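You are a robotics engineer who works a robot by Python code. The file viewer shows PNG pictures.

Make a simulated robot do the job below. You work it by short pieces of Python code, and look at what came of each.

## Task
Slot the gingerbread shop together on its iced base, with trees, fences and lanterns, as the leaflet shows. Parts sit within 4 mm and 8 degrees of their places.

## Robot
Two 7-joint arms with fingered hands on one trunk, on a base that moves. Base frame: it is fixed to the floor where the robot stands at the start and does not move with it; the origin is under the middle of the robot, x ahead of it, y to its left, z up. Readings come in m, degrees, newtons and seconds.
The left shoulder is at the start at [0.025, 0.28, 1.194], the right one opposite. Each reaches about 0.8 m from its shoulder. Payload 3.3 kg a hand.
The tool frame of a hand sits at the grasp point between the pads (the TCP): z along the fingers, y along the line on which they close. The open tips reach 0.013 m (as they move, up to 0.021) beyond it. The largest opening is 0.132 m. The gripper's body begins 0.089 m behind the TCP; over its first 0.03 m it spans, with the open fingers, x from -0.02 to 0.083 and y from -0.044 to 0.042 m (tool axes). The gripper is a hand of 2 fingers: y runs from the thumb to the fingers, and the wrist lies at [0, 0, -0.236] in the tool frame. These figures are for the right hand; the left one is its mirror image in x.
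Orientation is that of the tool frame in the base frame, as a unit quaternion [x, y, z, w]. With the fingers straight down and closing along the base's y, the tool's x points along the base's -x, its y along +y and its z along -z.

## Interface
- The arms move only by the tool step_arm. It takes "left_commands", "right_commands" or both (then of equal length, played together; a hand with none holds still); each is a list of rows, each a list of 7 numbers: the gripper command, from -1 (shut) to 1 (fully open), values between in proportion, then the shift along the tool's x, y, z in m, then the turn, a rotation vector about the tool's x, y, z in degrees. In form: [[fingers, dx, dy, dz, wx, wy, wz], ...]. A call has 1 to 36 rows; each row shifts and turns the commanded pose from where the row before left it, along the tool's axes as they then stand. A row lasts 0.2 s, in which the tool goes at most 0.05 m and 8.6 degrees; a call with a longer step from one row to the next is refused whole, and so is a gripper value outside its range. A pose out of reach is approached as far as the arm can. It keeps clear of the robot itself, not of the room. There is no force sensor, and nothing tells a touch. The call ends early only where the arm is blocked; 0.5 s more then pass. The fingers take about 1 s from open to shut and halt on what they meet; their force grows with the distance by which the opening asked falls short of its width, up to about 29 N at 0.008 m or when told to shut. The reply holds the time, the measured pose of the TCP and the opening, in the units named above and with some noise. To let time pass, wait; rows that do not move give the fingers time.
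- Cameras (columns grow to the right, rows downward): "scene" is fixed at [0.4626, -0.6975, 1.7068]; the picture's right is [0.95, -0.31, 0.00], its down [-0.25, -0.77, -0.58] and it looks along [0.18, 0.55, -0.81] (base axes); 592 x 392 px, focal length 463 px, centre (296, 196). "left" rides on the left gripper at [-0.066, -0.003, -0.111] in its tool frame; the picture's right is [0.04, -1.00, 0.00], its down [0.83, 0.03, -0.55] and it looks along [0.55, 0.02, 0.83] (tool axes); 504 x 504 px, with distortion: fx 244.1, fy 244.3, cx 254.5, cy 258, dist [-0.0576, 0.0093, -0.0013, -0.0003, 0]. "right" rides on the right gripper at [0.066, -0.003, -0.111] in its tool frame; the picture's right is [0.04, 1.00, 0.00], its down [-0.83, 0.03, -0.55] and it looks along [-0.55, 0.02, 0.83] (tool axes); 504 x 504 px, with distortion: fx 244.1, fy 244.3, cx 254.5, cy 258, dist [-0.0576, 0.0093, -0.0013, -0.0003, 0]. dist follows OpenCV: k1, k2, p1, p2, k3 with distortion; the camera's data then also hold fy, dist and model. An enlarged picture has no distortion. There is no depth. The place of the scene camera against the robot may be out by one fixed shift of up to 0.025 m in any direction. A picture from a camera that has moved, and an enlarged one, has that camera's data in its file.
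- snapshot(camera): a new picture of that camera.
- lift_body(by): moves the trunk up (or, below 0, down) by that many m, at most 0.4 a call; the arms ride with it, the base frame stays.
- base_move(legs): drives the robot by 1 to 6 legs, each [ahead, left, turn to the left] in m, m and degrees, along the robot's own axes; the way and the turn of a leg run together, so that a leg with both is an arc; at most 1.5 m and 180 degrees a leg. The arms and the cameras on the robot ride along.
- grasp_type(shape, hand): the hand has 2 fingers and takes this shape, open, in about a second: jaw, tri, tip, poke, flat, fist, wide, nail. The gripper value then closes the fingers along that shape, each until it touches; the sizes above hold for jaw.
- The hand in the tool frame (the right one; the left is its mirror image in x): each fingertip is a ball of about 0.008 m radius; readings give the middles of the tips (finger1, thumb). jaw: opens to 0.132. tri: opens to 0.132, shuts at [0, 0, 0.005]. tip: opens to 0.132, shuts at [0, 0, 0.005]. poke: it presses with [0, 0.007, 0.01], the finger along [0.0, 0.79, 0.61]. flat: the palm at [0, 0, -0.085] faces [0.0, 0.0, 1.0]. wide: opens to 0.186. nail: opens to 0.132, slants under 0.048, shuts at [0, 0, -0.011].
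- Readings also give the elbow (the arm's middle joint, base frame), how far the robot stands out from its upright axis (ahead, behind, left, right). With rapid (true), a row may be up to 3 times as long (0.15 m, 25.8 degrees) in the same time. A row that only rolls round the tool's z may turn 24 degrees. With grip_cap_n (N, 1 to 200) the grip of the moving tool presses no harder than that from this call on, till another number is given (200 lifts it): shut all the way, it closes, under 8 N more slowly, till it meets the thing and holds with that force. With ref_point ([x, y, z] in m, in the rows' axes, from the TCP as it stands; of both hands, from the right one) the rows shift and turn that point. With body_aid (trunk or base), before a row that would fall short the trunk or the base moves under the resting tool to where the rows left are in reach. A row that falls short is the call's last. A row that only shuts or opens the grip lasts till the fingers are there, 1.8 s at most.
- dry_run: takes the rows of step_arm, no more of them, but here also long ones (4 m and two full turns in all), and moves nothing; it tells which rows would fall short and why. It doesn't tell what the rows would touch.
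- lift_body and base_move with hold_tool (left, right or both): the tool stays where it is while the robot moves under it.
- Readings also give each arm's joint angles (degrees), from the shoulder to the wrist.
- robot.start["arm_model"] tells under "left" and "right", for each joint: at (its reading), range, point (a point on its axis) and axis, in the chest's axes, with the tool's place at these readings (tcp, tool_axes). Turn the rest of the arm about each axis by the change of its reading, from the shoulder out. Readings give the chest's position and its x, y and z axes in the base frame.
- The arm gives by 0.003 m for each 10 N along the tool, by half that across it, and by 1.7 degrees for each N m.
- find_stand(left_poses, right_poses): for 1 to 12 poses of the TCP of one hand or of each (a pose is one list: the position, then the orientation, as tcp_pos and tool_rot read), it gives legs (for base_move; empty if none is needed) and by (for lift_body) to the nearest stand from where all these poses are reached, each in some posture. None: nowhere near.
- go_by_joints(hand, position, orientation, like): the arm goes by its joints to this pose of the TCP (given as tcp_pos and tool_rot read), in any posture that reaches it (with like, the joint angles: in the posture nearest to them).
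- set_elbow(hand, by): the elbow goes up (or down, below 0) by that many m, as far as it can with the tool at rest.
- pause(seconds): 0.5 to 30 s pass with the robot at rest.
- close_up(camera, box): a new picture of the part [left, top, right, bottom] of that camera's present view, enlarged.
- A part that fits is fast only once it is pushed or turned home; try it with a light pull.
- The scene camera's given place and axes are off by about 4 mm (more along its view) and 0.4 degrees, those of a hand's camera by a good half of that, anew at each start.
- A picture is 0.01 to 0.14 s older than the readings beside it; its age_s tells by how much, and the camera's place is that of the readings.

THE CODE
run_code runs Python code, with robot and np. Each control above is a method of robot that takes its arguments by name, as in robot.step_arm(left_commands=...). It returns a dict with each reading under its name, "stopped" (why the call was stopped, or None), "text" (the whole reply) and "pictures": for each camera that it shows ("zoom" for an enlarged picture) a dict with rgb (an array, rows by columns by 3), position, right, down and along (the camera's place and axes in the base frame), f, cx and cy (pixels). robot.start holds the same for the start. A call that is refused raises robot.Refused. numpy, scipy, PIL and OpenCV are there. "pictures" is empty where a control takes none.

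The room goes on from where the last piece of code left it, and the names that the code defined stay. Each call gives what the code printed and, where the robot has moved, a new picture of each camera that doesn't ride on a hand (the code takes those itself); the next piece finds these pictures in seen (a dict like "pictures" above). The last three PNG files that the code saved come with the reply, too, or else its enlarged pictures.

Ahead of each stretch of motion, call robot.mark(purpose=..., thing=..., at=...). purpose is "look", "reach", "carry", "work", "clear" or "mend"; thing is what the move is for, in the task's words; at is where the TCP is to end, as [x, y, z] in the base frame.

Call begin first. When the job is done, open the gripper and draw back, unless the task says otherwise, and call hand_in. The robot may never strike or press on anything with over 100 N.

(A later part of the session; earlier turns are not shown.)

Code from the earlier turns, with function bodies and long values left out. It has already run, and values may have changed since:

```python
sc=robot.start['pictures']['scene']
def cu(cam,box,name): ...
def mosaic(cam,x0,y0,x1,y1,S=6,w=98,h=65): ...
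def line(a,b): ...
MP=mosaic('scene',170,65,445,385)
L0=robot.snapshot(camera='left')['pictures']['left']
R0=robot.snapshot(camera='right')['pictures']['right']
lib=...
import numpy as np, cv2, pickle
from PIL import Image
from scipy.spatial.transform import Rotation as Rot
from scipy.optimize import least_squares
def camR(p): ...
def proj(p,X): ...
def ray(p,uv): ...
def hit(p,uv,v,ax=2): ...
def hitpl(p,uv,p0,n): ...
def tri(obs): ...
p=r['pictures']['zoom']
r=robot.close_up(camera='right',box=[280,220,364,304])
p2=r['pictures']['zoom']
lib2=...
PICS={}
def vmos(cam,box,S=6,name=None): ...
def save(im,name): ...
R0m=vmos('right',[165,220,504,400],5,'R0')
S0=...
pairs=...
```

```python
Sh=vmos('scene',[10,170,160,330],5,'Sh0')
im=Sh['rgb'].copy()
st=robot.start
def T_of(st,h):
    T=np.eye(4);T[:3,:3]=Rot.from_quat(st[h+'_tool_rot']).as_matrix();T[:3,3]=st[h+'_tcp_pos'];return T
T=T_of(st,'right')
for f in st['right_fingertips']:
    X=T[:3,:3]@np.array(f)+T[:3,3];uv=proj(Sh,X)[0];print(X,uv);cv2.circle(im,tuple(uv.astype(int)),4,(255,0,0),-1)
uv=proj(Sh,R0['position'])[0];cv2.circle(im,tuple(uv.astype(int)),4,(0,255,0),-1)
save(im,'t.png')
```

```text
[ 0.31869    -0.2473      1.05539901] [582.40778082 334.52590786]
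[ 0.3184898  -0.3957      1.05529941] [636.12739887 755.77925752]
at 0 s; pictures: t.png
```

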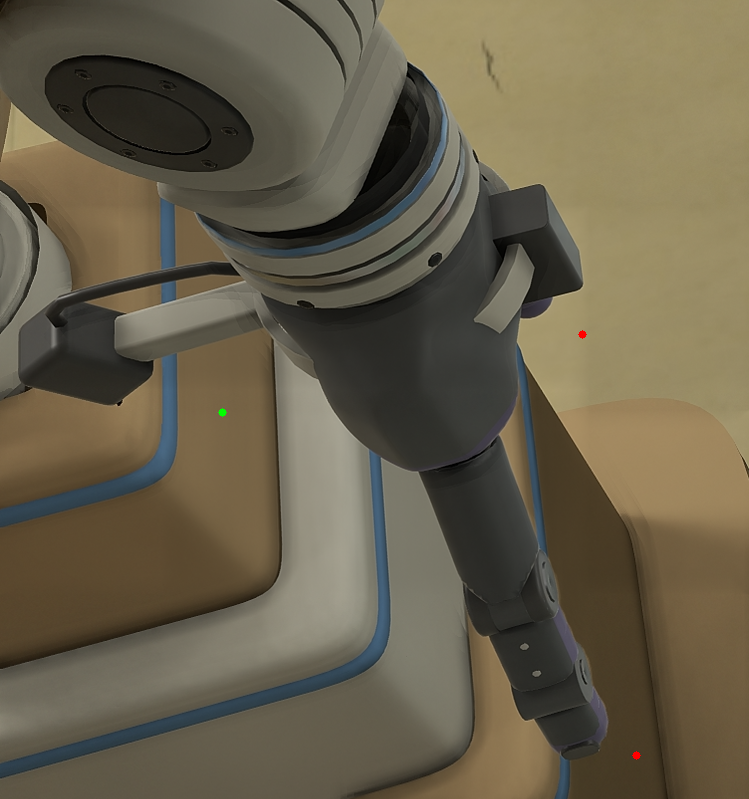

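```python
for i in range(4):
    r=robot.snapshot(camera='right');p=r['pictures']['right']
    print(r.keys() if i==0 else '',r['text'] if i==0 else '',p['position'],p['along'])
def adj(p,d):
    q=dict(p);Rm=camR(p)
    q['position']=p['position']+(d[:3] if p['cam']=='scene' else Rm.T@d[:3])
    R2=Rot.from_rotvec(d[3:6]).as_matrix()@Rm
    q['right'],q['down'],q['along']=R2
    return q
keys=list(pairs)
X0=np.array([tri([(S0,pairs[k][0]),(R0m,pairs[k][1])])[0] for k in keys])
ib=[i for i,k in enumerate(keys) if k[:2] in('b_','lr','sr','sl','tr','fr') and k!='tray']
tips=[T[:3,:3]@np.array(f)+T[:3,3] for f in st['right_fingertips']]
def res(v):
    s=adj(S0,v[:6]);r=adj(R0m,v[6:12]);X=v[13:].reshape(-1,3)
    o=[(proj(s,X)-np.array([pairs[k][0] for k in keys])).ravel()/1.5,(proj(r,X)-np.array([pairs[k][1] for k in keys])).ravel()/1.5]
    o+= [(X[ib,2]-v[12])/.0002,v[:3]/.015,v[3:6]/.005,v[6:9]/.002,v[9:12]/.003]
    o+= [(proj(adj(Sh,v[:6]),tips)-np.array([[530,297],[583,728]])).ravel()/np.array([10,10,5,5])]
    return np.concatenate(o)
s=least_squares(res,np.r_[np.zeros(12),.84,X0.ravel()],x_scale=.001)
v=s.x;print(s.cost,v[:13].round(4));print(np.sqrt(np.diag(np.linalg.inv(s.jac.T@s.jac)))[:13].round(4))
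for k,X in zip(keys,v[13:].reshape(-1,3)):print(k,X.round(4))
CAL={'scene':v[:6].copy(),'right':v[6:12].copy(),'left':np.zeros(6)}
```

```text
dict_keys(['stopped', 'text', 'taken', 'pictures']) taken [ 0.2525 -0.3226  1.1719] [ 0.5518  0.0233 -0.8337]
  [ 0.2525 -0.3226  1.1719] [ 0.5518  0.0233 -0.8337]
  [ 0.2525 -0.3226  1.1719] [ 0.5518  0.0233 -0.8337]
  [ 0.2525 -0.3226  1.1719] [ 0.5518  0.0233 -0.8337]
12.98449427020927 [ 7.500e-03 -3.500e-03 -1.240e-02  3.800e-03 -4.800e-03  2.300e-03
  3.000e-04  2.000e-04 -0.000e+00  7.000e-04 -1.300e-03 -6.000e-04
  8.254e-01]
[0.0034 0.0047 0.0082 0.0029 0.0035 0.0026 0.0016 0.0016 0.0017 0.0023
 0.0025 0.0024 0.0049]
b_nr [ 0.4539 -0.2644  0.8254]
b_nl [0.4559 0.0403 0.8254]
lr1 [ 0.4749 -0.2316  0.8254]
lr2 [ 0.4897 -0.2313  0.8254]
lr3 [ 0.4893 -0.2463  0.8254]
lr4 [ 0.4743 -0.2467  0.8254]
sr1 [ 0.5305 -0.1586  0.8254]
sr2 [ 0.6579 -0.1593  0.8254]
sr3 [ 0.6576 -0.1686  0.8254]
sr4 [ 0.5303 -0.1681  0.8254]
sl2 [ 0.6587 -0.0578  0.8254]
sl3 [ 0.6584 -0.067   0.8254]
tr1 [ 0.5725 -0.2278  0.8254]
tr2 [ 0.6151 -0.2279  0.8254]
tr3 [ 0.6146 -0.2374  0.8254]
tr4 [ 0.5721 -0.2372  0.8254]
fr1 [ 0.47   -0.1436  0.8254]
fr2 [ 0.4797 -0.1432  0.8254]
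fr3 [ 0.479  -0.2062  0.8254]
fr4 [ 0.4694 -0.2063  0.8254]
f1 [ 0.6897 -0.0415  0.8375]
f2 [ 0.8433 -0.0423  0.837 ]
f3 [ 0.8417 -0.2009  0.8371]
f4 [ 0.6876 -0.2009  0.8387]
roof1 [ 0.6461 -0.3028  0.9074]
roof2 [ 0.6458 -0.4313  0.9069]
roofb1 [ 0.703  -0.3028  0.9074]
roofb2 [ 0.7023 -0.4316  0.9066]
tray [ 0.4473 -0.4547  0.8042]
at 0 s; pictures: none, as the robot has not moved
```

```python
lib3=r'''
def C(p): return adj(p,CAL[p['cam']])
def Tm(pos=(0,0,0),rv=(0,0,0),R=None):
    T=np.eye(4);T[:3,:3]=Rot.from_rotvec(rv).as_matrix() if R is None else R;T[:3,3]=pos;return T
def ap(T,X): X=np.asarray(X,float);return X@T[:3,:3].T+T[:3,3]
def ortho(p,o,eu,ev,ur,vr,s=4,grid=10,lab=20):
    # u right, v up, mm ranges; s px per mm
    W=int((ur[1]-ur[0])*s);H=int((vr[1]-vr[0])*s)
    u,v=np.meshgrid(ur[0]+(np.arange(W)+.5)/s,vr[1]-(np.arange(H)+.5)/s)
    X=np.array(o)+(u.reshape(-1,1)*np.array(eu)+v.reshape(-1,1)*np.array(ev))/1000
    uv=(proj(p,X)-.5).astype(np.float32).reshape(H,W,2)
    im=cv2.remap(p['rgb'],uv[...,0],uv[...,1],cv2.INTER_CUBIC)
    if grid:
        g=im.copy()
        for a in range(int(np.ceil(ur[0]/grid))*grid,int(ur[1])+1,grid):
            x=int(round((a-ur[0])*s));cv2.line(g,(x,0),(x,H),(0,255,255),1)
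        for a in range(int(np.ceil(vr[0]/grid))*grid,int(vr[1])+1,grid):
            y=int(round((vr[1]-a)*s));cv2.line(g,(0,y),(W,y),(0,255,255),1)
        im=cv2.addWeighted(im,.75,g,.25,0)
        for a in range(int(np.ceil(ur[0]/lab))*lab,int(ur[1])+1,lab):
            cv2.putText(im,str(a),(int((a-ur[0])*s)-8,H-4),0,.4,(255,0,255),1)
        for a in range(int(np.ceil(vr[0]/lab))*lab,int(vr[1])+1,lab):
            cv2.putText(im,str(a),(2,int((vr[1]-a)*s)+4),0,.4,(255,0,255),1)
    return im
def tile(ims,nc):
    h=max(i.shape[0] for i in ims);w=max(i.shape[1] for i in ims)
    nr=(len(ims)+nc-1)//nc;o=np.zeros((nr*h,nc*w,3),np.uint8)
    for k,i in enumerate(ims):o[k//nc*h:k//nc*h+i.shape[0],k%nc*w:k%nc*w+i.shape[1]]=i
    return o
'''
open('lib3.py','w').write(lib3);exec(lib3)
cs=C(S0);cr=C(R0m)
a,b,c=[hit(cs,u,.8254) for u in((300,1279),(138,612),(661,490))];d=hit(cr,(551,571),.8254)
print(a,b,c,d,np.linalg.norm(a-b),np.linalg.norm(b-c),np.linalg.norm(a-d))
cen=(a+c)/2;yaw=np.arctan2(*( (c-b+d-a)[[1,0]] ));yaw2=-np.arctan2((b-a)[0],(b-a)[1]);print(cen,np.degrees([yaw,yaw2]))
TB=Tm(cen,(0,0,(yaw+yaw2)/2));iB=np.linalg.inv(TB)
for k,X in zip(keys,v[13:].reshape(-1,3)):print(k,(ap(iB,X)*1000).round(1))
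# foot points of the racked parts (near end, -x face / +x face) on the tray
for zt in (-.016,):
  for n,u in dict(l1=(178,545),l1b=(196,541),l2=(315,522),l2b=(332,518),l4=(584,481),l4b=(600,477),l5=(706,423),l6=(830,403),l7=(963,393),r4=(998,1586),r4b=(1018,1580),r5=(1159,1535),r6=(1328,1508),r7=(1482,1459),r3=(824,1604),f2=(493,1762),f1=(431,1522),t2=(664,1703),t1=(596,1465),tl=(450,494),ly=(1010,517),lp=(1052,1440)).items():
    print(n,(ap(iB,hit(cs,u,cen[2]+zt))*1000).round(1))
```

```text
[ 0.45376215 -0.26460289  0.8254    ] [0.4558633  0.04070877 0.8254    ] [0.67438189 0.03879596 0.8254    ] [ 0.67140982 -0.26537388  0.8254    ] 0.30531889362490766 0.2185269611613706 0.21764903325486676
[ 0.56407202 -0.11290347  0.8254    ] [-0.35254589 -0.3943031 ]
b_nr [-109.2 -152.2    0. ]
b_nl [-109.2  152.5   -0. ]
lr1 [ -88.4 -119.3   -0. ]
lr2 [ -73.6 -118.9   -0. ]
lr3 [ -73.9 -133.8   -0. ]
lr4 [ -88.9 -134.4    0. ]
sr1 [-33.3 -45.9  -0. ]
sr2 [ 94.1 -45.8  -0. ]
sr3 [ 93.9 -55.1  -0. ]
sr4 [-33.4 -55.4   0. ]
sl2 [94.2 55.7  0. ]
sl3 [94.1 46.5  0. ]
tr1 [   9.1 -114.8   -0. ]
tr2 [  51.8 -114.7   -0. ]
tr3 [  51.4 -124.2   -0. ]
tr4 [   8.8 -124.2    0. ]
fr1 [-93.9 -31.3  -0. ]
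fr2 [-84.2 -30.9  -0. ]
fr3 [-84.4 -93.8   0. ]
fr4 [-94.1 -94.    0. ]
f1 [125.1  72.2  12.1]
f2 [278.8  72.4  11.6]
f3 [278.2 -86.2  11.7]
f4 [124.1 -87.2  13.3]
roof1 [  83.3 -189.4   82. ]
roof2 [  83.8 -317.9   81.5]
roofb1 [ 140.2 -189.    82. ]
roofb2 [ 140.3 -317.8   81.2]
tray [-114.6 -342.6  -21.2]
l1 [-87.3 197.  -16. ]
l1b [-79.7 196.9 -16. ]
l2 [-30.2 192.3 -16. ]
l2b [-23.  192.4 -16. ]
l4 [ 83.3 180.7 -16. ]
l4b [ 90.4 180.8 -16. ]
l5 [142.4 197.  -16. ]
l6 [197.1 192.1 -16. ]
l7 [254.1 180.4 -16. ]
r4 [  83.1 -319.   -16. ]
r4b [  90.  -319.1  -16. ]
r5 [ 139.5 -319.   -16. ]
r6 [ 196.3 -327.3  -16. ]
r7 [ 252.5 -327.3  -16. ]
r3 [  27.4 -307.6  -16. ]
f2 [ -87.2 -323.9  -16. ]
f1 [ -87.2 -242.7  -16. ]
t2 [ -31.  -322.5  -16. ]
t1 [ -30.1 -240.2  -16. ]
tl [ 27.4 190.5 -16. ]
ly [248.5 107.8 -16. ]
lp [ 117.9 -277.8  -16. ]
at 0 s; pictures: none, as the robot has not moved
```

```python
ex,ey,ez=TB[:3,:3].T
def face(p,k,yc,hw=80,zr=(-22,90),s=4):
    o=ap(TB,np.array([-87.2+56.8*k,yc,0])/1000)
    return ortho(p,o,-ey,ez,(-hw,hw),zr,s)
ims=[face(cs,6,-254),face(cs,5,-254),face(cs,5,254),face(cs,4,254),face(cr,3,-254),face(cr,2,-254),face(cr,1,-254),face(cr,0,-254),face(cr,3,254)]
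save(tile(ims,3),'t.png')
```

```text
at 0 s; pictures: t.png
```

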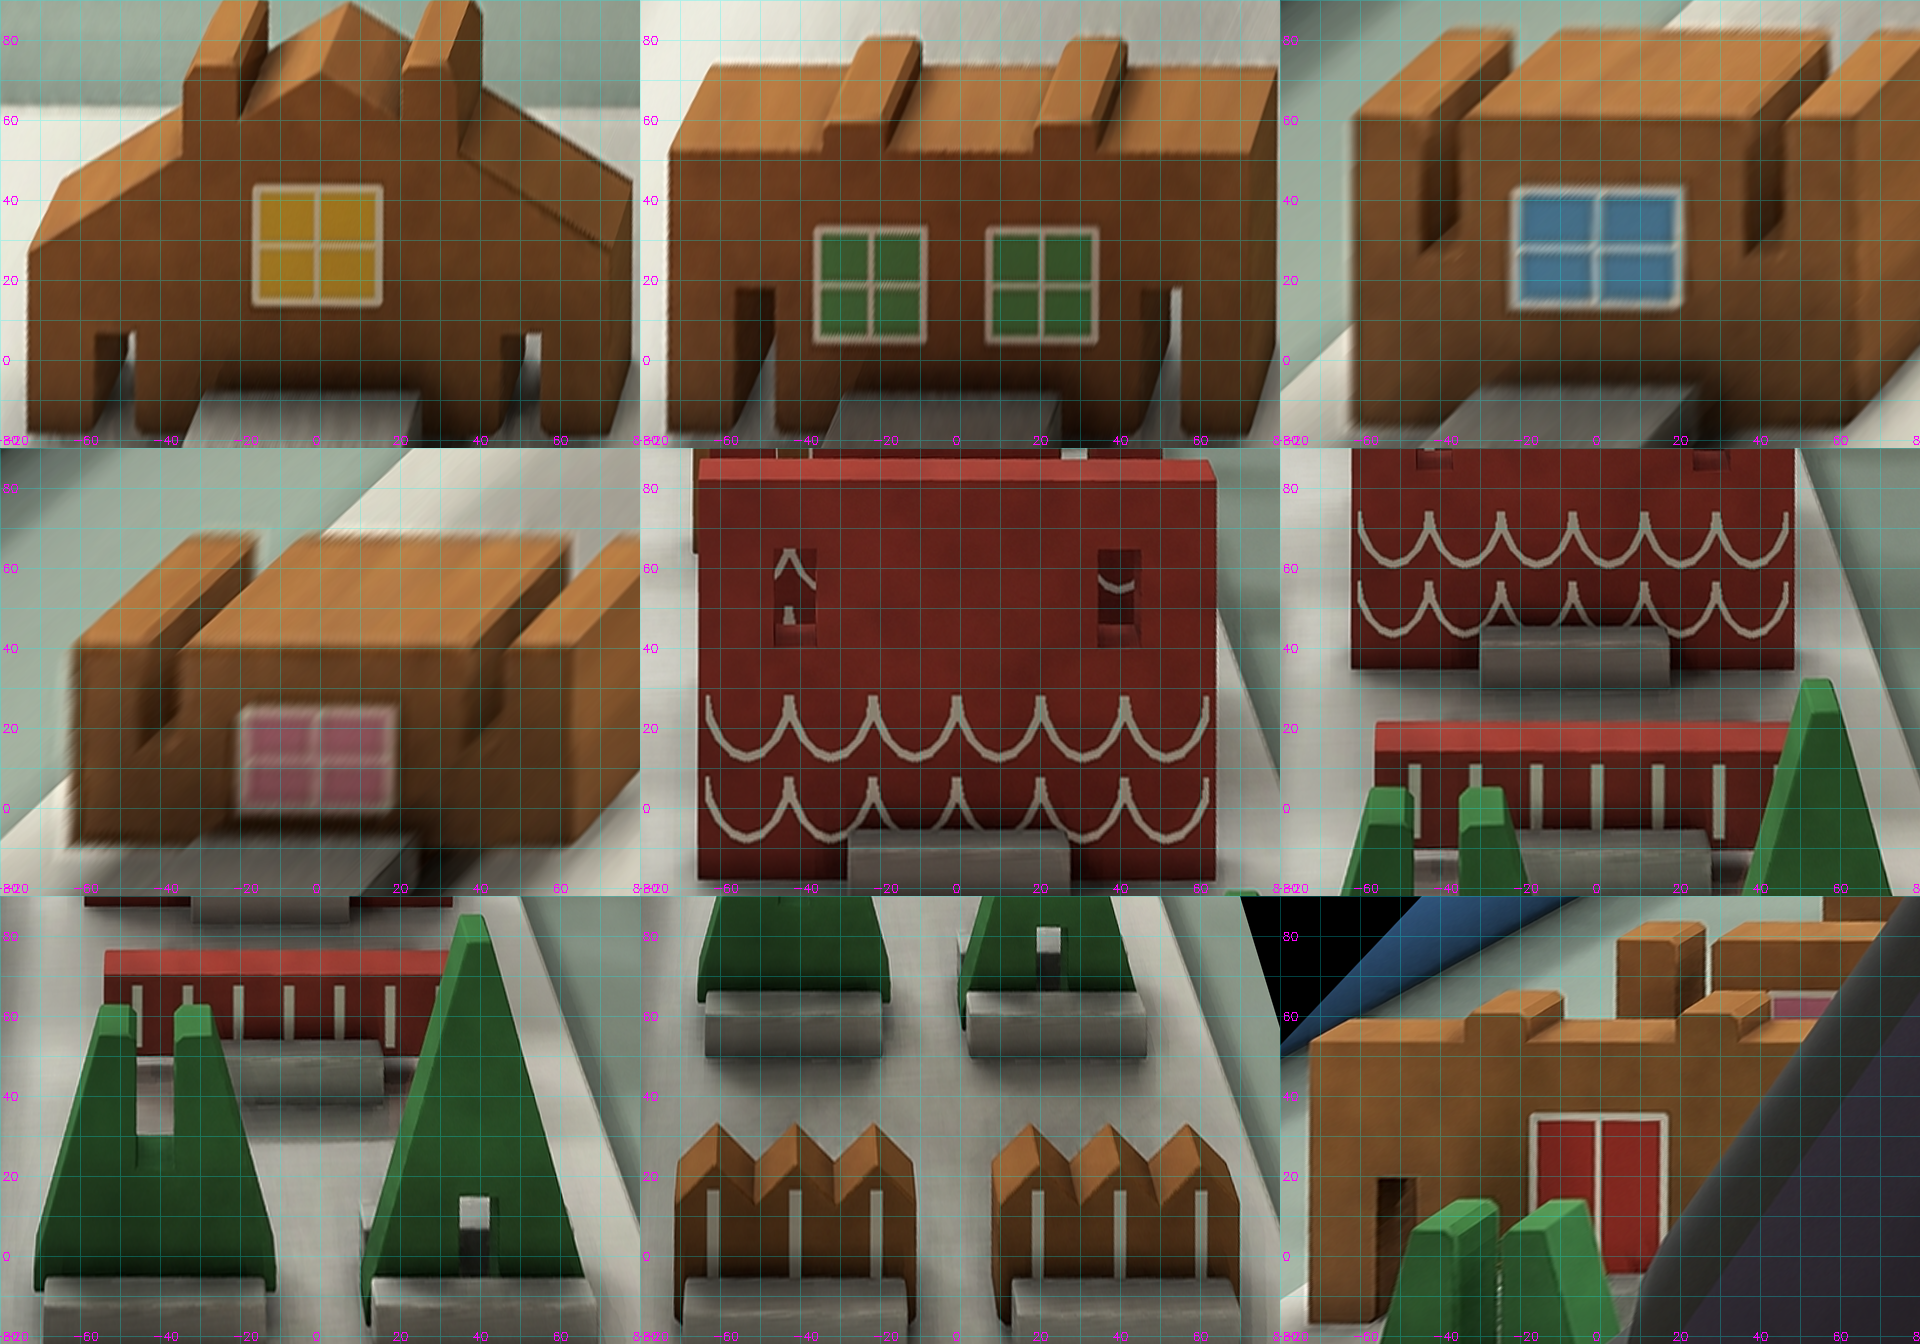

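```python
R_DOWN=Rot.from_quat([0,1,0,0]).as_matrix()
def Rz(d):return Rot.from_euler('z',d,degrees=True).as_matrix()
def Rx(d):return Rot.from_euler('x',d,degrees=True).as_matrix()
def Ry(d):return Rot.from_euler('y',d,degrees=True).as_matrix()
def pose(p,R):return [*map(float,p),*map(float,Rot.from_matrix(R).as_quat())]
def B(x,y,z):return ap(TB,np.array([x,y,z])/1000)
Lp=[pose(B(257,254,60),Rz(90)@R_DOWN),pose(B(257,254,160),Rz(90)@R_DOWN),pose(B(-84,254,30),Rz(90)@R_DOWN),pose(B(30,51,60),R_DOWN),pose(B(-11,0,220),Rz(90)@R_DOWN),pose(B(71,0,220),Rz(90)@R_DOWN)]
Rp=[pose(B(257,-254,60),Rz(90)@R_DOWN),pose(B(257,-254,160),Rz(90)@R_DOWN),pose(B(-84,-254,10),Rz(90)@R_DOWN),pose(B(30,-51,60),R_DOWN),pose(B(-11,0,220),Rz(90)@R_DOWN),pose(B(71,0,220),Rz(90)@R_DOWN),pose(B(201,-7,10),Rz(90)@R_DOWN)]
r=robot.find_stand(left_poses=Lp,right_poses=Rp);print(r['text'])
r=robot.find_stand(left_poses=Lp[2:],right_poses=Rp[2:6]);print(r['text'])
im=vmos('scene',[0,130,260,392],3)['rgb'];save(im,'t.png')
```

```text
legs: None
by: None
legs: None
by: None
at 0 s; pictures: scene, t.png
```

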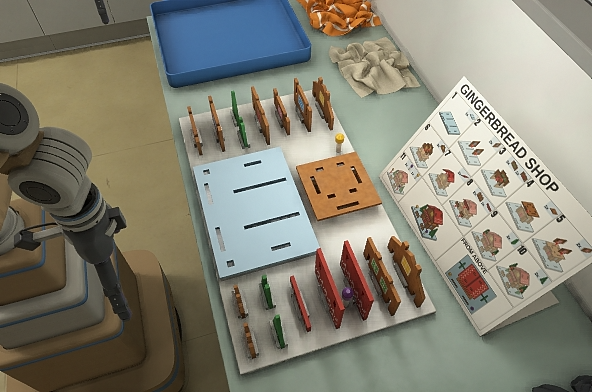

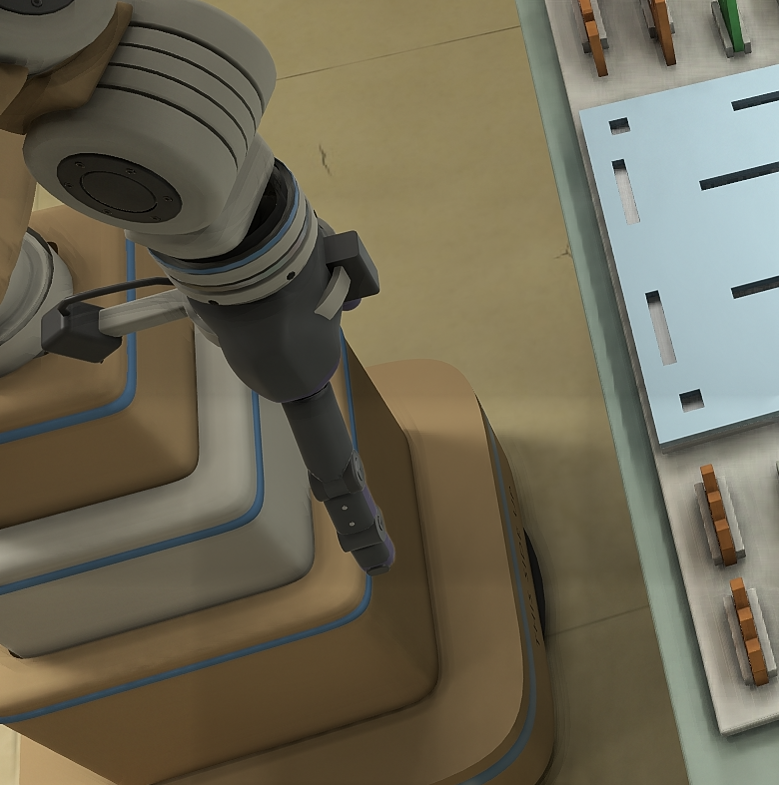

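```python
for p in Lp: print('L',np.round(p[:3],3),robot.find_stand(left_poses=[p])['text'].replace('\n',' '))
for p in Rp: print('R',np.round(p[:3],3),robot.find_stand(right_poses=[p])['text'].replace('\n',' '))
lib4=r'''
AM=robot.start['arm_model']
def fk(h,q,pts=False):
    m=AM[h];T=np.eye(4);P=[]
    for i in range(7):
        a=np.array(m['axis'][i]);a=a/np.linalg.norm(a);p=np.array(m['point'][i]);P.append(ap(T,p))
        Rm=Rot.from_rotvec(a*np.radians(q[i]-m['at'][i])).as_matrix();T=T@Tm(p-Rm@p,R=Rm)
    T=T@Tm(m['tcp'],R=Rot.from_matrix(np.array(m['tool_axes']).T).as_matrix())
    return (T,np.array(P)) if pts else T
def ik(h,Tc,q0,w=1e-4,mg=3):
    rg=np.array(AM[h]['range']);q0=np.clip(q0,rg[:,0]+mg+.01,rg[:,1]-mg-.01)
    def f(q):
        T=fk(h,q);return np.r_[T[:3,3]-Tc[:3,3],.2*Rot.from_matrix(T[:3,:3]@Tc[:3,:3].T).as_rotvec(),w*np.radians(q-q0)]
    s=least_squares(f,q0,bounds=(rg[:,0]+mg,rg[:,1]-mg),max_nfev=60)
    return s.x,np.linalg.norm(s.fun[:6])
'''
open('lib4.py','w').write(lib4);exec(lib4)
for h in('left','right'):
    best=0
    for j4 in range(2,40,4):
        q=np.array(AM[h]['at']);q[3]=j4;T,P=fk(h,q,True);print(h,j4,np.linalg.norm(P[5]-P[1]).round(3),end='; ')
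    print(np.linalg.norm(T[:3,3]-P[5]))
```

```text
L [0.823 0.139 0.885] legs: [[0.225, 0.0, 0.0], [0.0, 0.0, -30.0]] by: 0.0
L [0.823 0.139 0.985] legs: [[0.225, 0.0, 0.0], [0.0, 0.0, -30.0]] by: 0.0
L [0.482 0.142 0.855] legs: [[0.075, 0.0, 0.0]] by: 0.0
L [ 0.594 -0.062  0.885] legs: [[0.225, -0.075, 0.0]] by: 0.0
L [ 0.553 -0.113  1.045] legs: [[0.225, -0.15, 0.0]] by: 0.0
L [ 0.635 -0.113  1.045] legs: [[0.225, -0.225, 0.0]] by: 0.0
R [ 0.819 -0.369  0.885] legs: [[0.225, -0.075, 0.0], [0.0, 0.0, 30.0]] by: 0.0
R [ 0.819 -0.369  0.985] legs: [[0.225, -0.075, 0.0], [0.0, 0.0, 30.0]] by: 0.0
R [ 0.478 -0.366  0.835] legs: [[0.075, 0.0, 0.0]] by: 0.0
R [ 0.594 -0.164  0.885] legs: [[0.15, 0.0, 0.0]] by: 0.0
R [ 0.553 -0.113  1.045] legs: [[0.15, 0.0, 0.0]] by: 0.0
R [ 0.635 -0.113  1.045] legs: [[0.225, 0.0, 0.0]] by: 0.0
R [ 0.765 -0.121  0.835] legs: [[0.3, 0.075, 0.0]] by: -0.1
left 2 0.524; left 6 0.526; left 10 0.526; left 14 0.526; left 18 0.526; left 22 0.525; left 26 0.523; left 30 0.521; left 34 0.518; left 38 0.514; 0.2363128011767454
right 2 0.503; right 6 0.504; right 10 0.505; right 14 0.505; right 18 0.505; right 22 0.504; right 26 0.502; right 30 0.5; right 34 0.497; right 38 0.494; 0.23631608070548232
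at 0 s; pictures: scene
```

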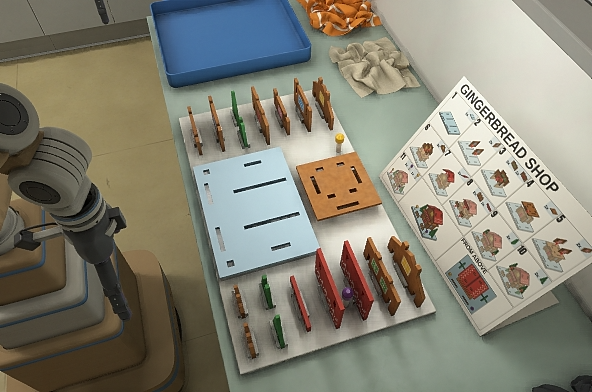

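```python
St=vmos('scene',[0,130,260,392],3,'St');L0['cam']='left';R0['cam']='right'
zt=.8
print('edge',hit(cs,(0,365),zt),hit(cs,(350,1915),zt),hit(cr,(1000,27),zt),hit(cr,(1700,55),zt))
# symmetric trunk: front-right corner of each stage lies on x=-y (if square)
for n,u in dict(tan_top=(128,405),grey=(255,515),tan_low=(365,605),base=(520,720)).items():
    print(n,hitpl(C(St),u,[0.0,0,0],np.array([1,1,0.])).round(3))
Lm=vmos('left',[280,120,504,400],3);Rm_=vmos('right',[370-100,0,504,130],3)
save(tile([Lm['rgb'],Rm_['rgb']],2),'t.png')
```

```text
edge [0.42369906 0.21955499 0.8       ] [ 0.4213281  -0.46442635  0.8       ] [ 0.42290431 -0.13357968  0.8       ] [0.42358188 0.10745023 0.8       ]
tan_top [ 0.09  -0.09   0.777]
grey [ 0.124 -0.124  0.625]
tan_low [ 0.168 -0.168  0.491]
base [ 0.257 -0.257  0.337]
at 0 s; pictures: t.png
```

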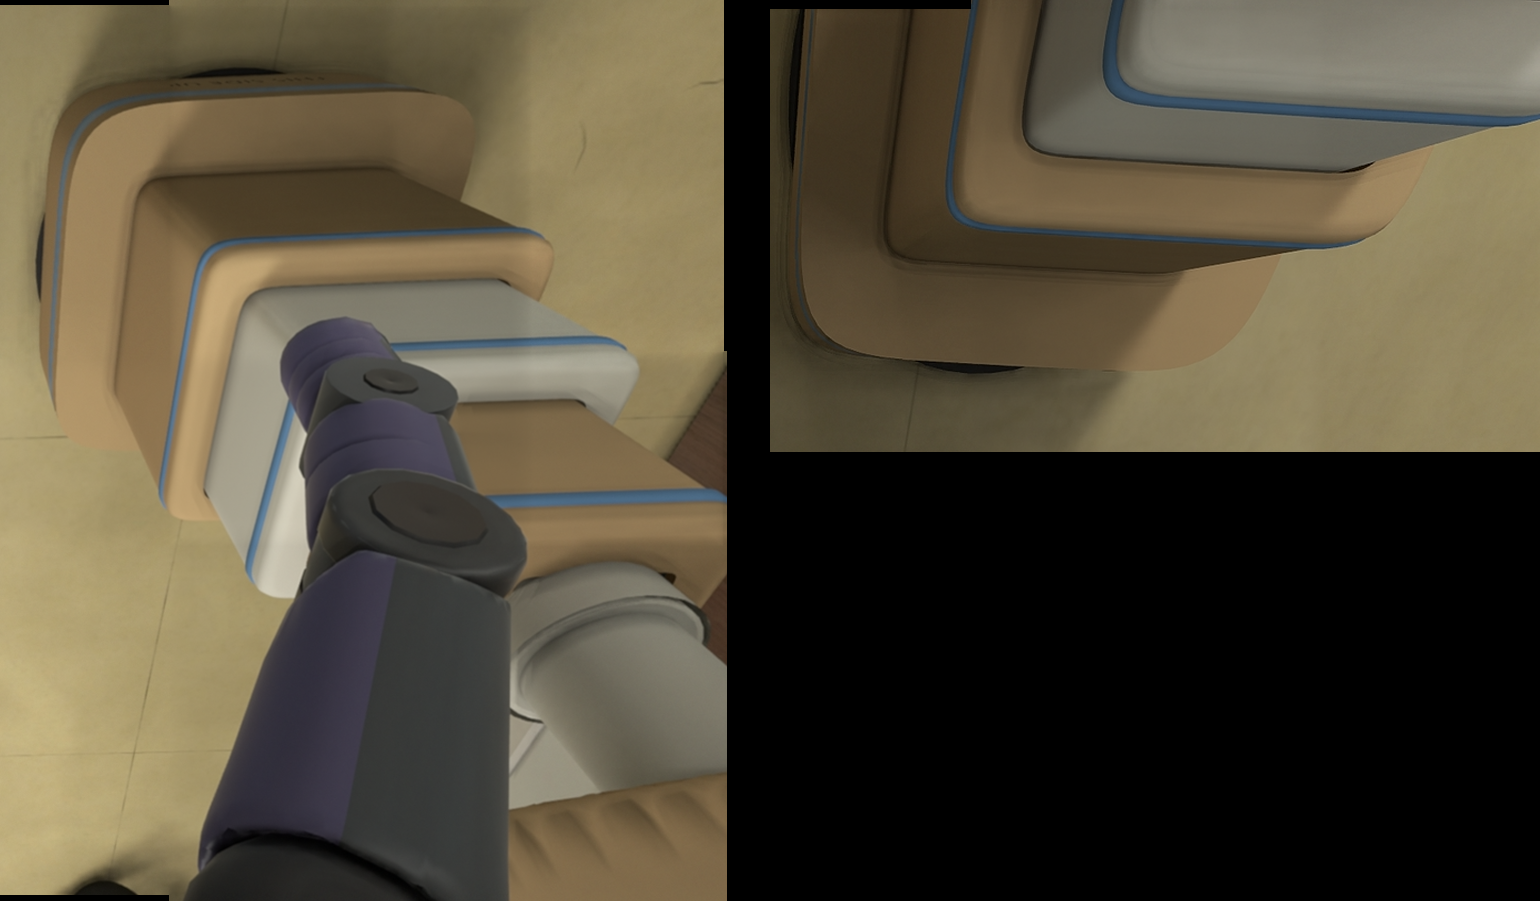

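```python
def xz(obs):
    A=[];b=[]
    for p,u in obs:
        d=ray(p,u);n=np.array([d[2],-d[0]]);A.append(n);b.append(n@p['position'][[0,2]])
    return np.linalg.lstsq(np.array(A),np.array(b),rcond=None)[0].round(3)
print('top',xz([(C(St),(132,320)),(Lm,(600,497))]))
print('grey',xz([(C(St),(259,450)),(Lm,(500,343)),(C(Rm_),(570,112))]))
print('low',xz([(C(St),(370,590)),(Lm,(400,237)),(C(Rm_),(400,237))]))
def chestT(x,y,yaw=0,dz=0):
    return Tm([x,y,0],R=Rz(yaw))@Tm([0.0085,0.0015,1.1925+dz],R=Ry(1.67))
def reach(h,Tw,ch,seeds=None,mg=3):
    Tc=np.linalg.inv(ch)@Tw;best=None
    q0=np.array(AM[h]['at'])
    for j7 in (-100,0,100):
        q=q0.copy();q[6]=j7
        q,e=ik(h,Tc,q,mg=mg)
        if best is None or e<best[1]:best=(q,e)
        if e<1e-3:break
    return best
for dz in(0,-.08):
  ch=chestT(.29,-.11,0,dz);print('dz',dz)
  for h,p,ps in [('left',B(257,254,60),(90,-90)),('left',B(200,254,55),(90,-90)),('left',B(-84,254,30),(90,-90)),('left',B(30,51,60),(0,180)),('left',B(30,-51,60),(0,180)),('left',B(71,0,200),(90,-90)),('right',B(257,-254,60),(90,-90)),('right',B(201,-7,10),(90,-90,0)),('right',B(30,-51,60),(0,180)),('right',B(71,0,200),(90,-90))]:
    for s_ in ps:
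        q,e=reach(h,Tm(p,R=Rz(s_)@R_DOWN),ch);print(h,p.round(3),s_,q.round(0),round(e,4))
```

```text
top [0.085 0.754]
grey [0.122 0.596]
low [0.161 0.441]
dz 0
left [0.823 0.139 0.885] 90 [103. -10. 143.  43.  59.  44.  50.] 0.0
left [0.823 0.139 0.885] -90 [ 102.  -10.  142.   42.   60.   43. -129.] 0.0
left [0.766 0.14  0.88 ] 90 [113. -20. 144.  75.  50.  31.  34.] 0.0032
left [0.766 0.14  0.88 ] -90 [ 113.  -20.  144.   75.   50.   31. -146.] 0.0032
left [0.482 0.142 0.855] 90 [117. -20. 144. 141.  50.  -6. -14.] 0.0498
left [0.482 0.142 0.855] -90 [117. -20. 144. 141.  50.  -6. 166.] 0.0498
left [ 0.594 -0.062  0.885] 0 [ 79. -20. 144.   5.  81.  48.   9.] 0.1365
left [ 0.594 -0.062  0.885] 180 [  79.  -20.  144.    5.   81.   49. -169.] 0.1367
left [ 0.594 -0.164  0.885] 0 [ 78. -20. 144.   5.  81.  33.   8.] 0.1487
left [ 0.594 -0.164  0.885] 180 [  78.  -20.  144.    5.   81.   33. -169.] 0.1493
left [ 0.635 -0.113  1.025] 90 [129. -20. 144.  88.  81.  25.  42.] 0.1868
left [ 0.635 -0.113  1.025] -90 [ 129.  -20.  144.   88.   81.   25. -138.] 0.1869
right [ 0.819 -0.369  0.885] 90 [  98.    4. -130.   33.  -72.   36.  -57.] 0.0
right [ 0.819 -0.369  0.885] -90 [  98.    3. -128.   30.  -74.   36.  120.] 0.0
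right [ 0.765 -0.121  0.835] 90 [  97.  -20. -133.   45.  -54.   33.  -15.] 0.0156
right [ 0.765 -0.121  0.835] -90 [  97.  -20. -133.   45.  -54.   34.  165.] 0.0155
right [ 0.765 -0.121  0.835] 0 [  97.  -20. -133.   45.  -54.   34.   75.] 0.0156
right [ 0.594 -0.164  0.885] 0 [ 100.    0. -101.  105.  -77.    6.  104.] 0.0
right [ 0.594 -0.164  0.885] 180 [ 107.   -2. -109.  106.  -67.   10.  -73.] 0.0
right [ 0.635 -0.113  1.025] 90 [122. -10. -99.  80. -81.  32.   1.] 0.0
right [ 0.635 -0.113  1.025] -90 [ 137.  -12. -119.   88.  -50.   45. -165.] 0.0
dz -0.08
left [0.823 0.139 0.885] 90 [108.  -6. 144.  32.  74.  53.  64.] 0.0002
left [0.823 0.139 0.885] -90 [ 108.   -6.  144.   32.   74.   53. -116.] 0.0002
left [0.766 0.14  0.88 ] 90 [124. -20. 144.  77.  56.  38.  36.] 0.0014
left [0.766 0.14  0.88 ] -90 [ 124.  -20.  144.   77.   56.   38. -144.] 0.0014
left [0.482 0.142 0.855] 90 [139. -20. 144. 141.  46.  19. -11.] 0.0629
left [0.482 0.142 0.855] -90 [139. -20. 144. 141.  46.  18. 169.] 0.063
left [ 0.594 -0.062  0.885] 0 [126. -20. 144. 101.  81.  25. -60.] 0.1577
left [ 0.594 -0.062  0.885] 180 [126. -20. 144. 101.  81.  25. 120.] 0.1577
left [ 0.594 -0.164  0.885] 0 [ 131.  -20.  144.  141.   81.    3. -101.] 0.2304
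left [ 0.594 -0.164  0.885] 180 [  86.  -20.  144.    5.   81.   29. -169.] 0.1861
left [ 0.635 -0.113  1.025] 90 [151. -20. 144. 112.  81.  28.  29.] 0.192
left [ 0.635 -0.113  1.025] -90 [ 151.  -20.  144.  112.   81.   28. -151.] 0.1921
right [ 0.819 -0.369  0.885] 90 [ 109.    2. -139.   36.  -75.   49.  -57.] 0.0
right [ 0.819 -0.369  0.885] -90 [ 108.    1. -138.   34.  -77.   49.  121.] 0.0
right [ 0.765 -0.121  0.835] 90 [ 110.  -20. -135.   51.  -53.   44.  -10.] 0.012
right [ 0.765 -0.121  0.835] -90 [ 110.  -20. -134.   50.  -54.   44.  169.] 0.012
right [ 0.765 -0.121  0.835] 0 [ 110.  -20. -135.   51.  -53.   44.   80.] 0.012
right [ 0.594 -0.164  0.885] 0 [111.   2. -94. 106. -81.  18. 106.] 0.0
right [ 0.594 -0.164  0.885] 180 [ 121.    0. -105.  109.  -66.   23.  -71.] 0.0
right [ 0.635 -0.113  1.025] 90 [ 137.  -13. -106.   72.  -80.   51.   -7.] 0.0
right [ 0.635 -0.113  1.025] -90 [ 149.  -13. -123.   82.  -45.   61. -166.] 0.0
at 0 s; pictures: none, as the robot has not moved
```

```python
lib4b=r'''
_AX={h:np.array(AM[h]['axis'])/np.linalg.norm(AM[h]['axis'],axis=1)[:,None] for h in AM}
_T0={h:Tm(AM[h]['tcp'],R=Rot.from_matrix(np.array(AM[h]['tool_axes']).T).as_matrix()) for h in AM}
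def _rod(a,t):
    K=np.array([[0,-a[2],a[1]],[a[2],0,-a[0]],[-a[1],a[0],0]]);return np.eye(3)+np.sin(t)*K+(1-np.cos(t))*K@K
def fkj(h,q):
    m=AM[h];Rm=np.eye(3);t=np.zeros(3);P=[];A=[]
    for i in range(7):
        a=_AX[h][i];p=np.array(m['point'][i]);P.append(Rm@p+t);A.append(Rm@a)
        r=_rod(a,np.radians(q[i]-m['at'][i]));t=t+Rm@(p-r@p);Rm=Rm@r
    T=Tm(t,R=Rm)@_T0[h];P=np.array(P);A=np.array(A)
    return T,np.vstack([np.cross(A,T[:3,3]-P).T,A.T]),P
def ik(h,Tc,q0,mg=3,it=60):
    rg=np.array(AM[h]['range'],float);lo=rg[:,0]+mg;hi=rg[:,1]-mg;q=np.clip(np.array(q0,float),lo,hi);W=np.array([1,1,1,.2,.2,.2])
    for k in range(it):
        T,J,P=fkj(h,q);e=W*np.r_[Tc[:3,3]-T[:3,3],cv2.Rodrigues(Tc[:3,:3]@T[:3,:3].T)[0].ravel()]
        if np.linalg.norm(e)<1e-4:break
        J=J*W[:,None];fr=np.ones(7,bool)
        for _ in range(3):
            Jf=J*fr;dq=np.degrees(Jf.T@np.linalg.solve(Jf@Jf.T+(1e-5+.03*np.linalg.norm(e))*np.eye(6),e))
            b=((q<=lo+1e-6)&(dq<0))|((q>=hi-1e-6)&(dq>0))
            if not b.any():break
            fr&=~b
        q=np.clip(q+dq/max(1,abs(dq).max()/15),lo,hi)
    return q,np.linalg.norm(e)
def reach(h,Tw,ch,mg=3):
    Tc=np.linalg.inv(ch)@Tw;best=None
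    for s in ([110,20,-110,90,-70,35],[60,20,-40,80,-40,60]):
      for j7 in (0,-110,110):
        q,e=ik(h,Tc,s+[j7],mg=mg)
        if best is None or e<best[1]:best=(q,e)
        if e<2e-4:return best
    return best
'''
open('lib4b.py','w').write(lib4b);exec(lib4b)
cases=[('left',B(257,254,60),(90,-90)),('left',B(257,254,150),(90,)),('left',B(200,254,55),(90,-90)),('left',B(-84,254,30),(90,-90)),('left',B(30,51,60),(0,180)),('left',B(30,-51,60),(0,180)),('left',B(71,0,200),(90,-90)),('left',B(30,-51,170),(0,)),('right',B(257,-254,60),(90,-90)),('right',B(201,-7,10),(90,-90,0)),('right',B(30,-51,60),(0,180)),('right',B(71,0,200),(90,-90)),('right',B(-84,-290,10),(90,)),('right',B(-89,-62,10),(90,)),('right',B(30,0,80),(0,))]
for dz in(0,-.08):
  ch=chestT(.30,-.11,0,dz);print('dz',dz)
  for h,p,ps in cases:
    for s_ in ps:
        q,e=reach(h,Tm(p,R=Rz(s_)@R_DOWN),ch);print(h,p.round(3),s_,q.round(0),round(e,4),ap(ch,fkj(h,q)[2][3]).round(2))
```

```text
dz 0
left [0.823 0.139 0.885] 90 [ 104.    6. -136.   49.  -62.   38.  -43.] 0.0 [0.61 0.18 1.23]
left [0.823 0.139 0.885] -90 [  96.    3. -117.   28.  -81.   25.  116.] 0.0 [0.62 0.16 1.2 ]
left [0.823 0.139 0.975] 90 [ 114.    4. -139.   47.  -69.   48.  -48.] 0.0001 [0.6  0.17 1.28]
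left [0.766 0.14  0.88 ] 90 [ 108.   19. -126.   77.  -63.   22.  -31.] 0.0 [0.6  0.25 1.26]
left [0.766 0.14  0.88 ] -90 [  97.   22. -103.   71.  -81.    9.  138.] 0.0 [0.6  0.26 1.21]
left [0.482 0.142 0.855] 90 [ 118.   20. -144.  141.  -42.   -5.   13.] 0.0362 [0.58 0.26 1.3 ]
left [0.482 0.142 0.855] -90 [ 118.   20. -144.  141.  -42.   -5. -167.] 0.0362 [0.58 0.26 1.3 ]
left [ 0.594 -0.062  0.885] 0 [ 115.   -6. -117.  108.  -55.   13.  -67.] 0.0 [0.59 0.12 1.29]
left [ 0.594 -0.062  0.885] 180 [ 98.  -2. -98. 105. -80.   5. 106.] 0.0001 [0.61 0.14 1.22]
left [ 0.594 -0.164  0.885] 0 [ 97. -20. -97.  79. -81.   7. -80.] 0.0056 [0.59 0.05 1.22]
left [ 0.594 -0.164  0.885] 180 [ 97. -20. -97.  79. -81.   7. 100.] 0.0056 [0.59 0.05 1.22]
left [ 0.635 -0.113  1.025] 90 [ 126.  -12. -102.   83.  -75.   36.    5.] 0.0001 [0.56 0.09 1.34]
left [ 0.635 -0.113  1.025] -90 [ 131.  -12. -110.   86.  -63.   41. -169.] 0.0 [0.54 0.08 1.36]
left [ 0.594 -0.164  0.995] 0 [122. -20. -99.  82. -74.  31. -76.] 0.0022 [0.55 0.05 1.32]
right [ 0.819 -0.369  0.885] 90 [ 104.    9. -135.   51.  -62.   36.  -43.] 0.0 [ 0.61 -0.41  1.24]
right [ 0.819 -0.369  0.885] -90 [  96.    8. -113.   34.  -81.   21.  117.] 0.0 [ 0.62 -0.4   1.21]
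right [ 0.765 -0.121  0.835] 90 [  97.  -20. -130.   45.  -58.   31.  -16.] 0.012 [ 0.59 -0.27  1.2 ]
right [ 0.765 -0.121  0.835] -90 [ 71. -20. -20.  16. -71. -76.  96.] 0.0089 [ 0.59 -0.28  1.12]
right [ 0.765 -0.121  0.835] 0 [  97.  -20. -130.   45.  -58.   31.   74.] 0.012 [ 0.59 -0.27  1.2 ]
right [ 0.594 -0.164  0.885] 0 [ 99.   0. -98. 107. -80.   4. 106.] 0.0001 [ 0.61 -0.36  1.22]
right [ 0.594 -0.164  0.885] 180 [ 114.   -4. -117.  110.  -56.   12.  -67.] 0.0 [ 0.6  -0.34  1.29]
right [ 0.635 -0.113  1.025] 90 [ 125.   -9. -102.   85.  -75.   35.    6.] 0.0 [ 0.56 -0.31  1.35]
right [ 0.635 -0.113  1.025] -90 [ 131.  -10. -109.   88.  -64.   40. -169.] 0.0 [ 0.55 -0.31  1.37]
right [ 0.478 -0.402  0.835] 90 [ 112.   40. -144.  141.  -50.  -12.   -3.] 0.0327 [ 0.55 -0.56  1.25]
right [ 0.475 -0.174  0.835] 90 [  97.  -11. -109.  129.  -70.   -8.   47.] 0.0001 [ 0.61 -0.31  1.21]
right [ 0.594 -0.113  0.905] 0 [101.  -9. -96.  96. -81.   9. 105.] 0.0 [ 0.6  -0.31  1.24]
dz -0.08
left [0.823 0.139 0.885] 90 [ 113.    4. -138.   48.  -68.   46.  -47.] 0.0 [0.6  0.18 1.2 ]
left [0.823 0.139 0.885] -90 [ 108.    2. -130.   36.  -81.   41.  121.] 0.0 [0.61 0.16 1.18]
left [0.823 0.139 0.975] 90 [ 121.   -1. -144.   39.  -79.   59.  -59.] 0.0073 [0.59 0.15 1.24]
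left [0.766 0.14  0.88 ] 90 [ 118.   19. -125.   78.  -70.   30.  -33.] 0.0 [0.59 0.24 1.22]
left [0.766 0.14  0.88 ] -90 [ 112.   21. -112.   74.  -81.   22.  141.] 0.0 [0.59 0.25 1.2 ]
left [0.482 0.142 0.855] 90 [ 140.   20. -144.  141.  -37.   19.   13.] 0.052 [0.53 0.26 1.31]
left [0.482 0.142 0.855] -90 [ 140.   20. -144.  141.  -37.   19. -167.] 0.052 [0.53 0.26 1.31]
left [ 0.594 -0.062  0.885] 0 [ 125.   -2. -109.  110.  -59.   25.  -67.] 0.0 [0.57 0.13 1.27]
left [ 0.594 -0.062  0.885] 180 [111.  -0. -93. 107. -81.  18. 108.] 0.0 [0.6  0.14 1.21]
left [ 0.594 -0.164  0.885] 0 [114. -20. -96.  82. -78.  23. -77.] 0.003 [0.57 0.05 1.21]
left [ 0.594 -0.164  0.885] 180 [114. -20. -96.  82. -78.  23. 103.] 0.0031 [0.57 0.05 1.21]
left [ 0.635 -0.113  1.025] 90 [ 138.  -15. -104.   72.  -80.   51.   -5.] 0.0 [0.52 0.07 1.31]
left [ 0.635 -0.113  1.025] -90 [ 147.  -14. -118.   80.  -54.   60. -169.] 0.0 [0.49 0.08 1.33]
left [ 0.594 -0.164  0.995] 0 [ 144.  -20. -109.   81.  -56.   54.  -70.] 0.0014 [0.49 0.05 1.32]
right [ 0.819 -0.369  0.885] 90 [ 114.    7. -137.   50.  -69.   44.  -47.] 0.0 [ 0.6 -0.4  1.2]
right [ 0.819 -0.369  0.885] -90 [ 109.    6. -127.   40.  -81.   38.  121.] 0.0 [ 0.61 -0.4   1.18]
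right [ 0.765 -0.121  0.835] 90 [ 110.  -20. -132.   51.  -56.   42.  -11.] 0.0086 [ 0.58 -0.27  1.18]
right [ 0.765 -0.121  0.835] -90 [ 110.  -20. -132.   51.  -56.   42.  169.] 0.0086 [ 0.58 -0.27  1.18]
right [ 0.765 -0.121  0.835] 0 [ 110.  -20. -132.   51.  -56.   42.   79.] 0.0086 [ 0.58 -0.27  1.18]
right [ 0.594 -0.164  0.885] 0 [111.   2. -93. 109. -81.  18. 108.] 0.0 [ 0.6  -0.37  1.21]
right [ 0.594 -0.164  0.885] 180 [ 125.   -0. -109.  112.  -60.   24.  -67.] 0.0 [ 0.57 -0.36  1.27]
right [ 0.635 -0.113  1.025] 90 [ 137.  -12. -103.   75.  -80.   49.   -4.] 0.0 [ 0.52 -0.3   1.31]
right [ 0.635 -0.113  1.025] -90 [ 147.  -12. -118.   83.  -54.   58. -169.] 0.0 [ 0.49 -0.3   1.34]
right [ 0.478 -0.402  0.835] 90 [ 133.   40. -144.  141.  -51.   14.   -3.] 0.0538 [ 0.51 -0.56  1.25]
right [ 0.475 -0.174  0.835] 90 [111.  -7. -96. 135. -71.   7.  53.] 0.0 [ 0.6  -0.32  1.2 ]
right [ 0.594 -0.113  0.905] 0 [115.  -8. -93.  97. -81.  22. 106.] 0.0001 [ 0.59 -0.32  1.22]
at 0 s; pictures: none, as the robot has not moved
```

```python
rx=lambda k:-83.6+56.8*k
G={'k1':('left',B(rx(1),254,48),90),'k1u':('left',B(rx(1),254,160),90),'k5':('left',B(rx(5),254,48),90),'k5u':('left',B(rx(5),254,130),90),'pl':('left',B(30,51,58),180),'pr':('left',B(30,-51,58),180),'k3':('left',B(rx(3),254,40),90),'pf':('left',B(-11,0,60),90),
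'Rk5':('right',B(rx(5),-254,40),90),'Rpb':('right',B(71,0,60),90),'flL':('left',B(201,-7,5),90),'flR':('right',B(201,-7,5),90),'k0':('left',B(rx(0),254,28),90),'pur':('left',B(30,-51,120),180),'k6':('left',B(rx(6),254,55),90),'Rk6':('right',B(rx(6),-254,55),90),'Rk6u':('right',B(rx(6),-254,150),90),'Rf':('right',B(rx(0),-295,12),90),'Rf2':('right',B(rx(0),-213,12),90),'Rfl':('right',B(-89,62,22),90),'Lly':('left',B(248,108,30),90)}
def reach1(h,Tw,ch,mg=2):
    Tc=np.linalg.inv(ch)@Tw;c=Tw[:3,:3]@[1 if h=='right' else -1,0,0]
    j7=100 if c[0]<-.7 else (-70 if c[0]>.7 else 0)
    return ik(h,Tc,[110,20,-110,90,-70,25,j7],mg=mg)
for dz in(0,.06,.12):
 for x in(.24,.27,.30):
  for y in(-.11,-.15):
    ch=chestT(x,y,0,dz);bad=[]
    for k,(h,p,s_) in G.items():
        q,e=reach1(h,Tm(p,R=Rz(s_)@R_DOWN),ch)
        if e>5e-4:bad.append(f'{k}:{e*1000:.0f}')
    print(dz,x,y,' '.join(bad))
```

```text
0 0.24 -0.11 pr:9 flL:44 flR:33 pur:8 k6:22 Rk6:20 Rk6u:24 Rfl:8 Lly:33
0 0.24 -0.15 Rpb:7 flL:28 flR:50 k6:22 Rk6:22 Rk6u:25 Rfl:29 Lly:26
0 0.27 -0.11 pr:5 flL:33 flR:22 k0:15 pur:3 k6:6 Rk6:4 Rk6u:8 Rf:13 Rf2:6 Rfl:13 Lly:17
0 0.27 -0.15 flL:16 flR:38 k0:17 k6:6 Rk6:5 Rk6u:9 Rf:12 Rfl:33 Lly:10
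0 0.3 -0.11 k1:4 k1u:12 pr:3 flL:22 flR:11 k0:33 pur:1 Rf:30 Rf2:23 Rfl:20 Lly:1
0 0.3 -0.15 k1:5 k1u:14 flL:5 flR:28 k0:34 Rf:30 Rf2:12 Rfl:39
0.06 0.24 -0.11 pr:11 flL:51 flR:41 pur:9 k6:26 Rk6:23 Rk6u:20 Rfl:8 Lly:39
0.06 0.24 -0.15 Rpb:9 flL:36 flR:57 k6:25 Rk6:25 Rk6u:22 Rfl:28 Lly:32
0.06 0.27 -0.11 pr:6 flL:39 flR:28 pur:5 k6:9 Rk6:7 Rk6u:4 Rfl:12 Lly:23
0.06 0.27 -0.15 Rpb:2 flL:23 flR:45 k6:8 Rk6:8 Rk6u:5 Rfl:31 Lly:16
0.06 0.3 -0.11 k1u:12 pr:5 flL:28 flR:17 k0:7 pur:3 Rf:1 Rfl:17 Lly:7
0.06 0.3 -0.15 k1u:14 flL:11 flR:34 k0:9 Rf:1 Rfl:35
0.12 0.24 -0.11 k5:2 pr:14 Rk5:1 flL:62 flR:52 pur:10 k6:33 Rk6:31 Rk6u:21 Rfl:6 Lly:49
0.12 0.24 -0.15 k5:1 Rk5:4 Rpb:14 flL:47 flR:68 k6:32 Rk6:33 Rk6u:22 Rfl:25 Lly:43
0.12 0.27 -0.11 pr:9 flL:49 flR:39 pur:6 k6:16 Rk6:14 Rk6u:4 Rfl:8 Lly:33
0.12 0.27 -0.15 Rpb:6 flL:33 flR:55 k6:15 Rk6:16 Rk6u:6 Rfl:26 Lly:26
0.12 0.3 -0.11 k1u:2 pr:6 flL:38 flR:27 pur:4 Rfl:11 Lly:17
0.12 0.3 -0.15 k1u:4 flL:21 flR:44 Rfl:29 Lly:10
at 0 s; pictures: none, as the robot has not moved
```

```python
lib5=r'''
def T_of(st,h):
    T=np.eye(4);T[:3,:3]=Rot.from_quat(st[h+'_tool_rot']).as_matrix();T[:3,3]=st[h+'_tcp_pos'];return T
def row(Ta,Tb,g):
    D=np.linalg.inv(Ta)@Tb
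    return [float(g),*map(float,D[:3,3]),*map(float,np.degrees(Rot.from_matrix(D[:3,:3]).as_rotvec()))]
def gv(gap):return float(np.clip(-1+2*gap/.132,-1,1))
'''
open('lib5.py','w').write(lib5);exec(lib5)
off=np.array([.265,-.14,0])
Ts=[T_of(st,'left')]+[Tm(p-off,R=Rz(s_)@R_DOWN) for p,s_ in[(B(rx(1),254,170),90),(B(rx(1),254,48),90),(B(rx(1),254,170),90),(B(30,51,110),180),(B(30,51,58),180),(B(30,-51,110),180),(B(30,-51,58),180)]]
r=robot.dry_run(left_commands=[row(a,b,0) for a,b in zip(Ts,Ts[1:])]);print(r['text'])
```

```text
left hand would fall short: row 1, 2, 3, 4, 5, 6, 7 (row 1: the arm would meet the robot's body; short by 0.045 m and 23.0 degrees; another posture of the arm reaches the last pose; with body_aid the robot looks for a place from which the rows are in reach)
left fingertips at the last pose, as now bent (base frame): [[0.328, -0.098, 0.879], [0.328, 0.051, 0.879]]
at 0 s; pictures: scene
```

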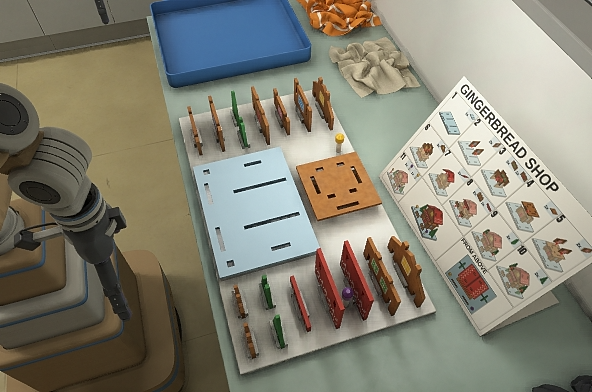

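```python
Tw=Tm(B(rx(5),254,205),R=Rz(90-.37)@R_DOWN)
q,e=reach1('left',Tw,chestT(.265,-.14));print(q.round(0),e)
p=Tw[:3,3]-off
robot.mark(purpose='reach',thing='side wall with blue window',at=p.round(3).tolist())
try:
    r=robot.go_by_joints(hand='left',position=p.tolist(),orientation=Rot.from_matrix(Tw[:3,:3]).as_quat().tolist(),like=q.tolist());print(r['text'])
except robot.Refused as ex: print('refused',ex)
```

```text
[ 122.   10. -135.   53.  -78.   47.  -54.] 9.601550105469152e-05
refused it found no way there; nothing moved
at 0 s; pictures: scene
```

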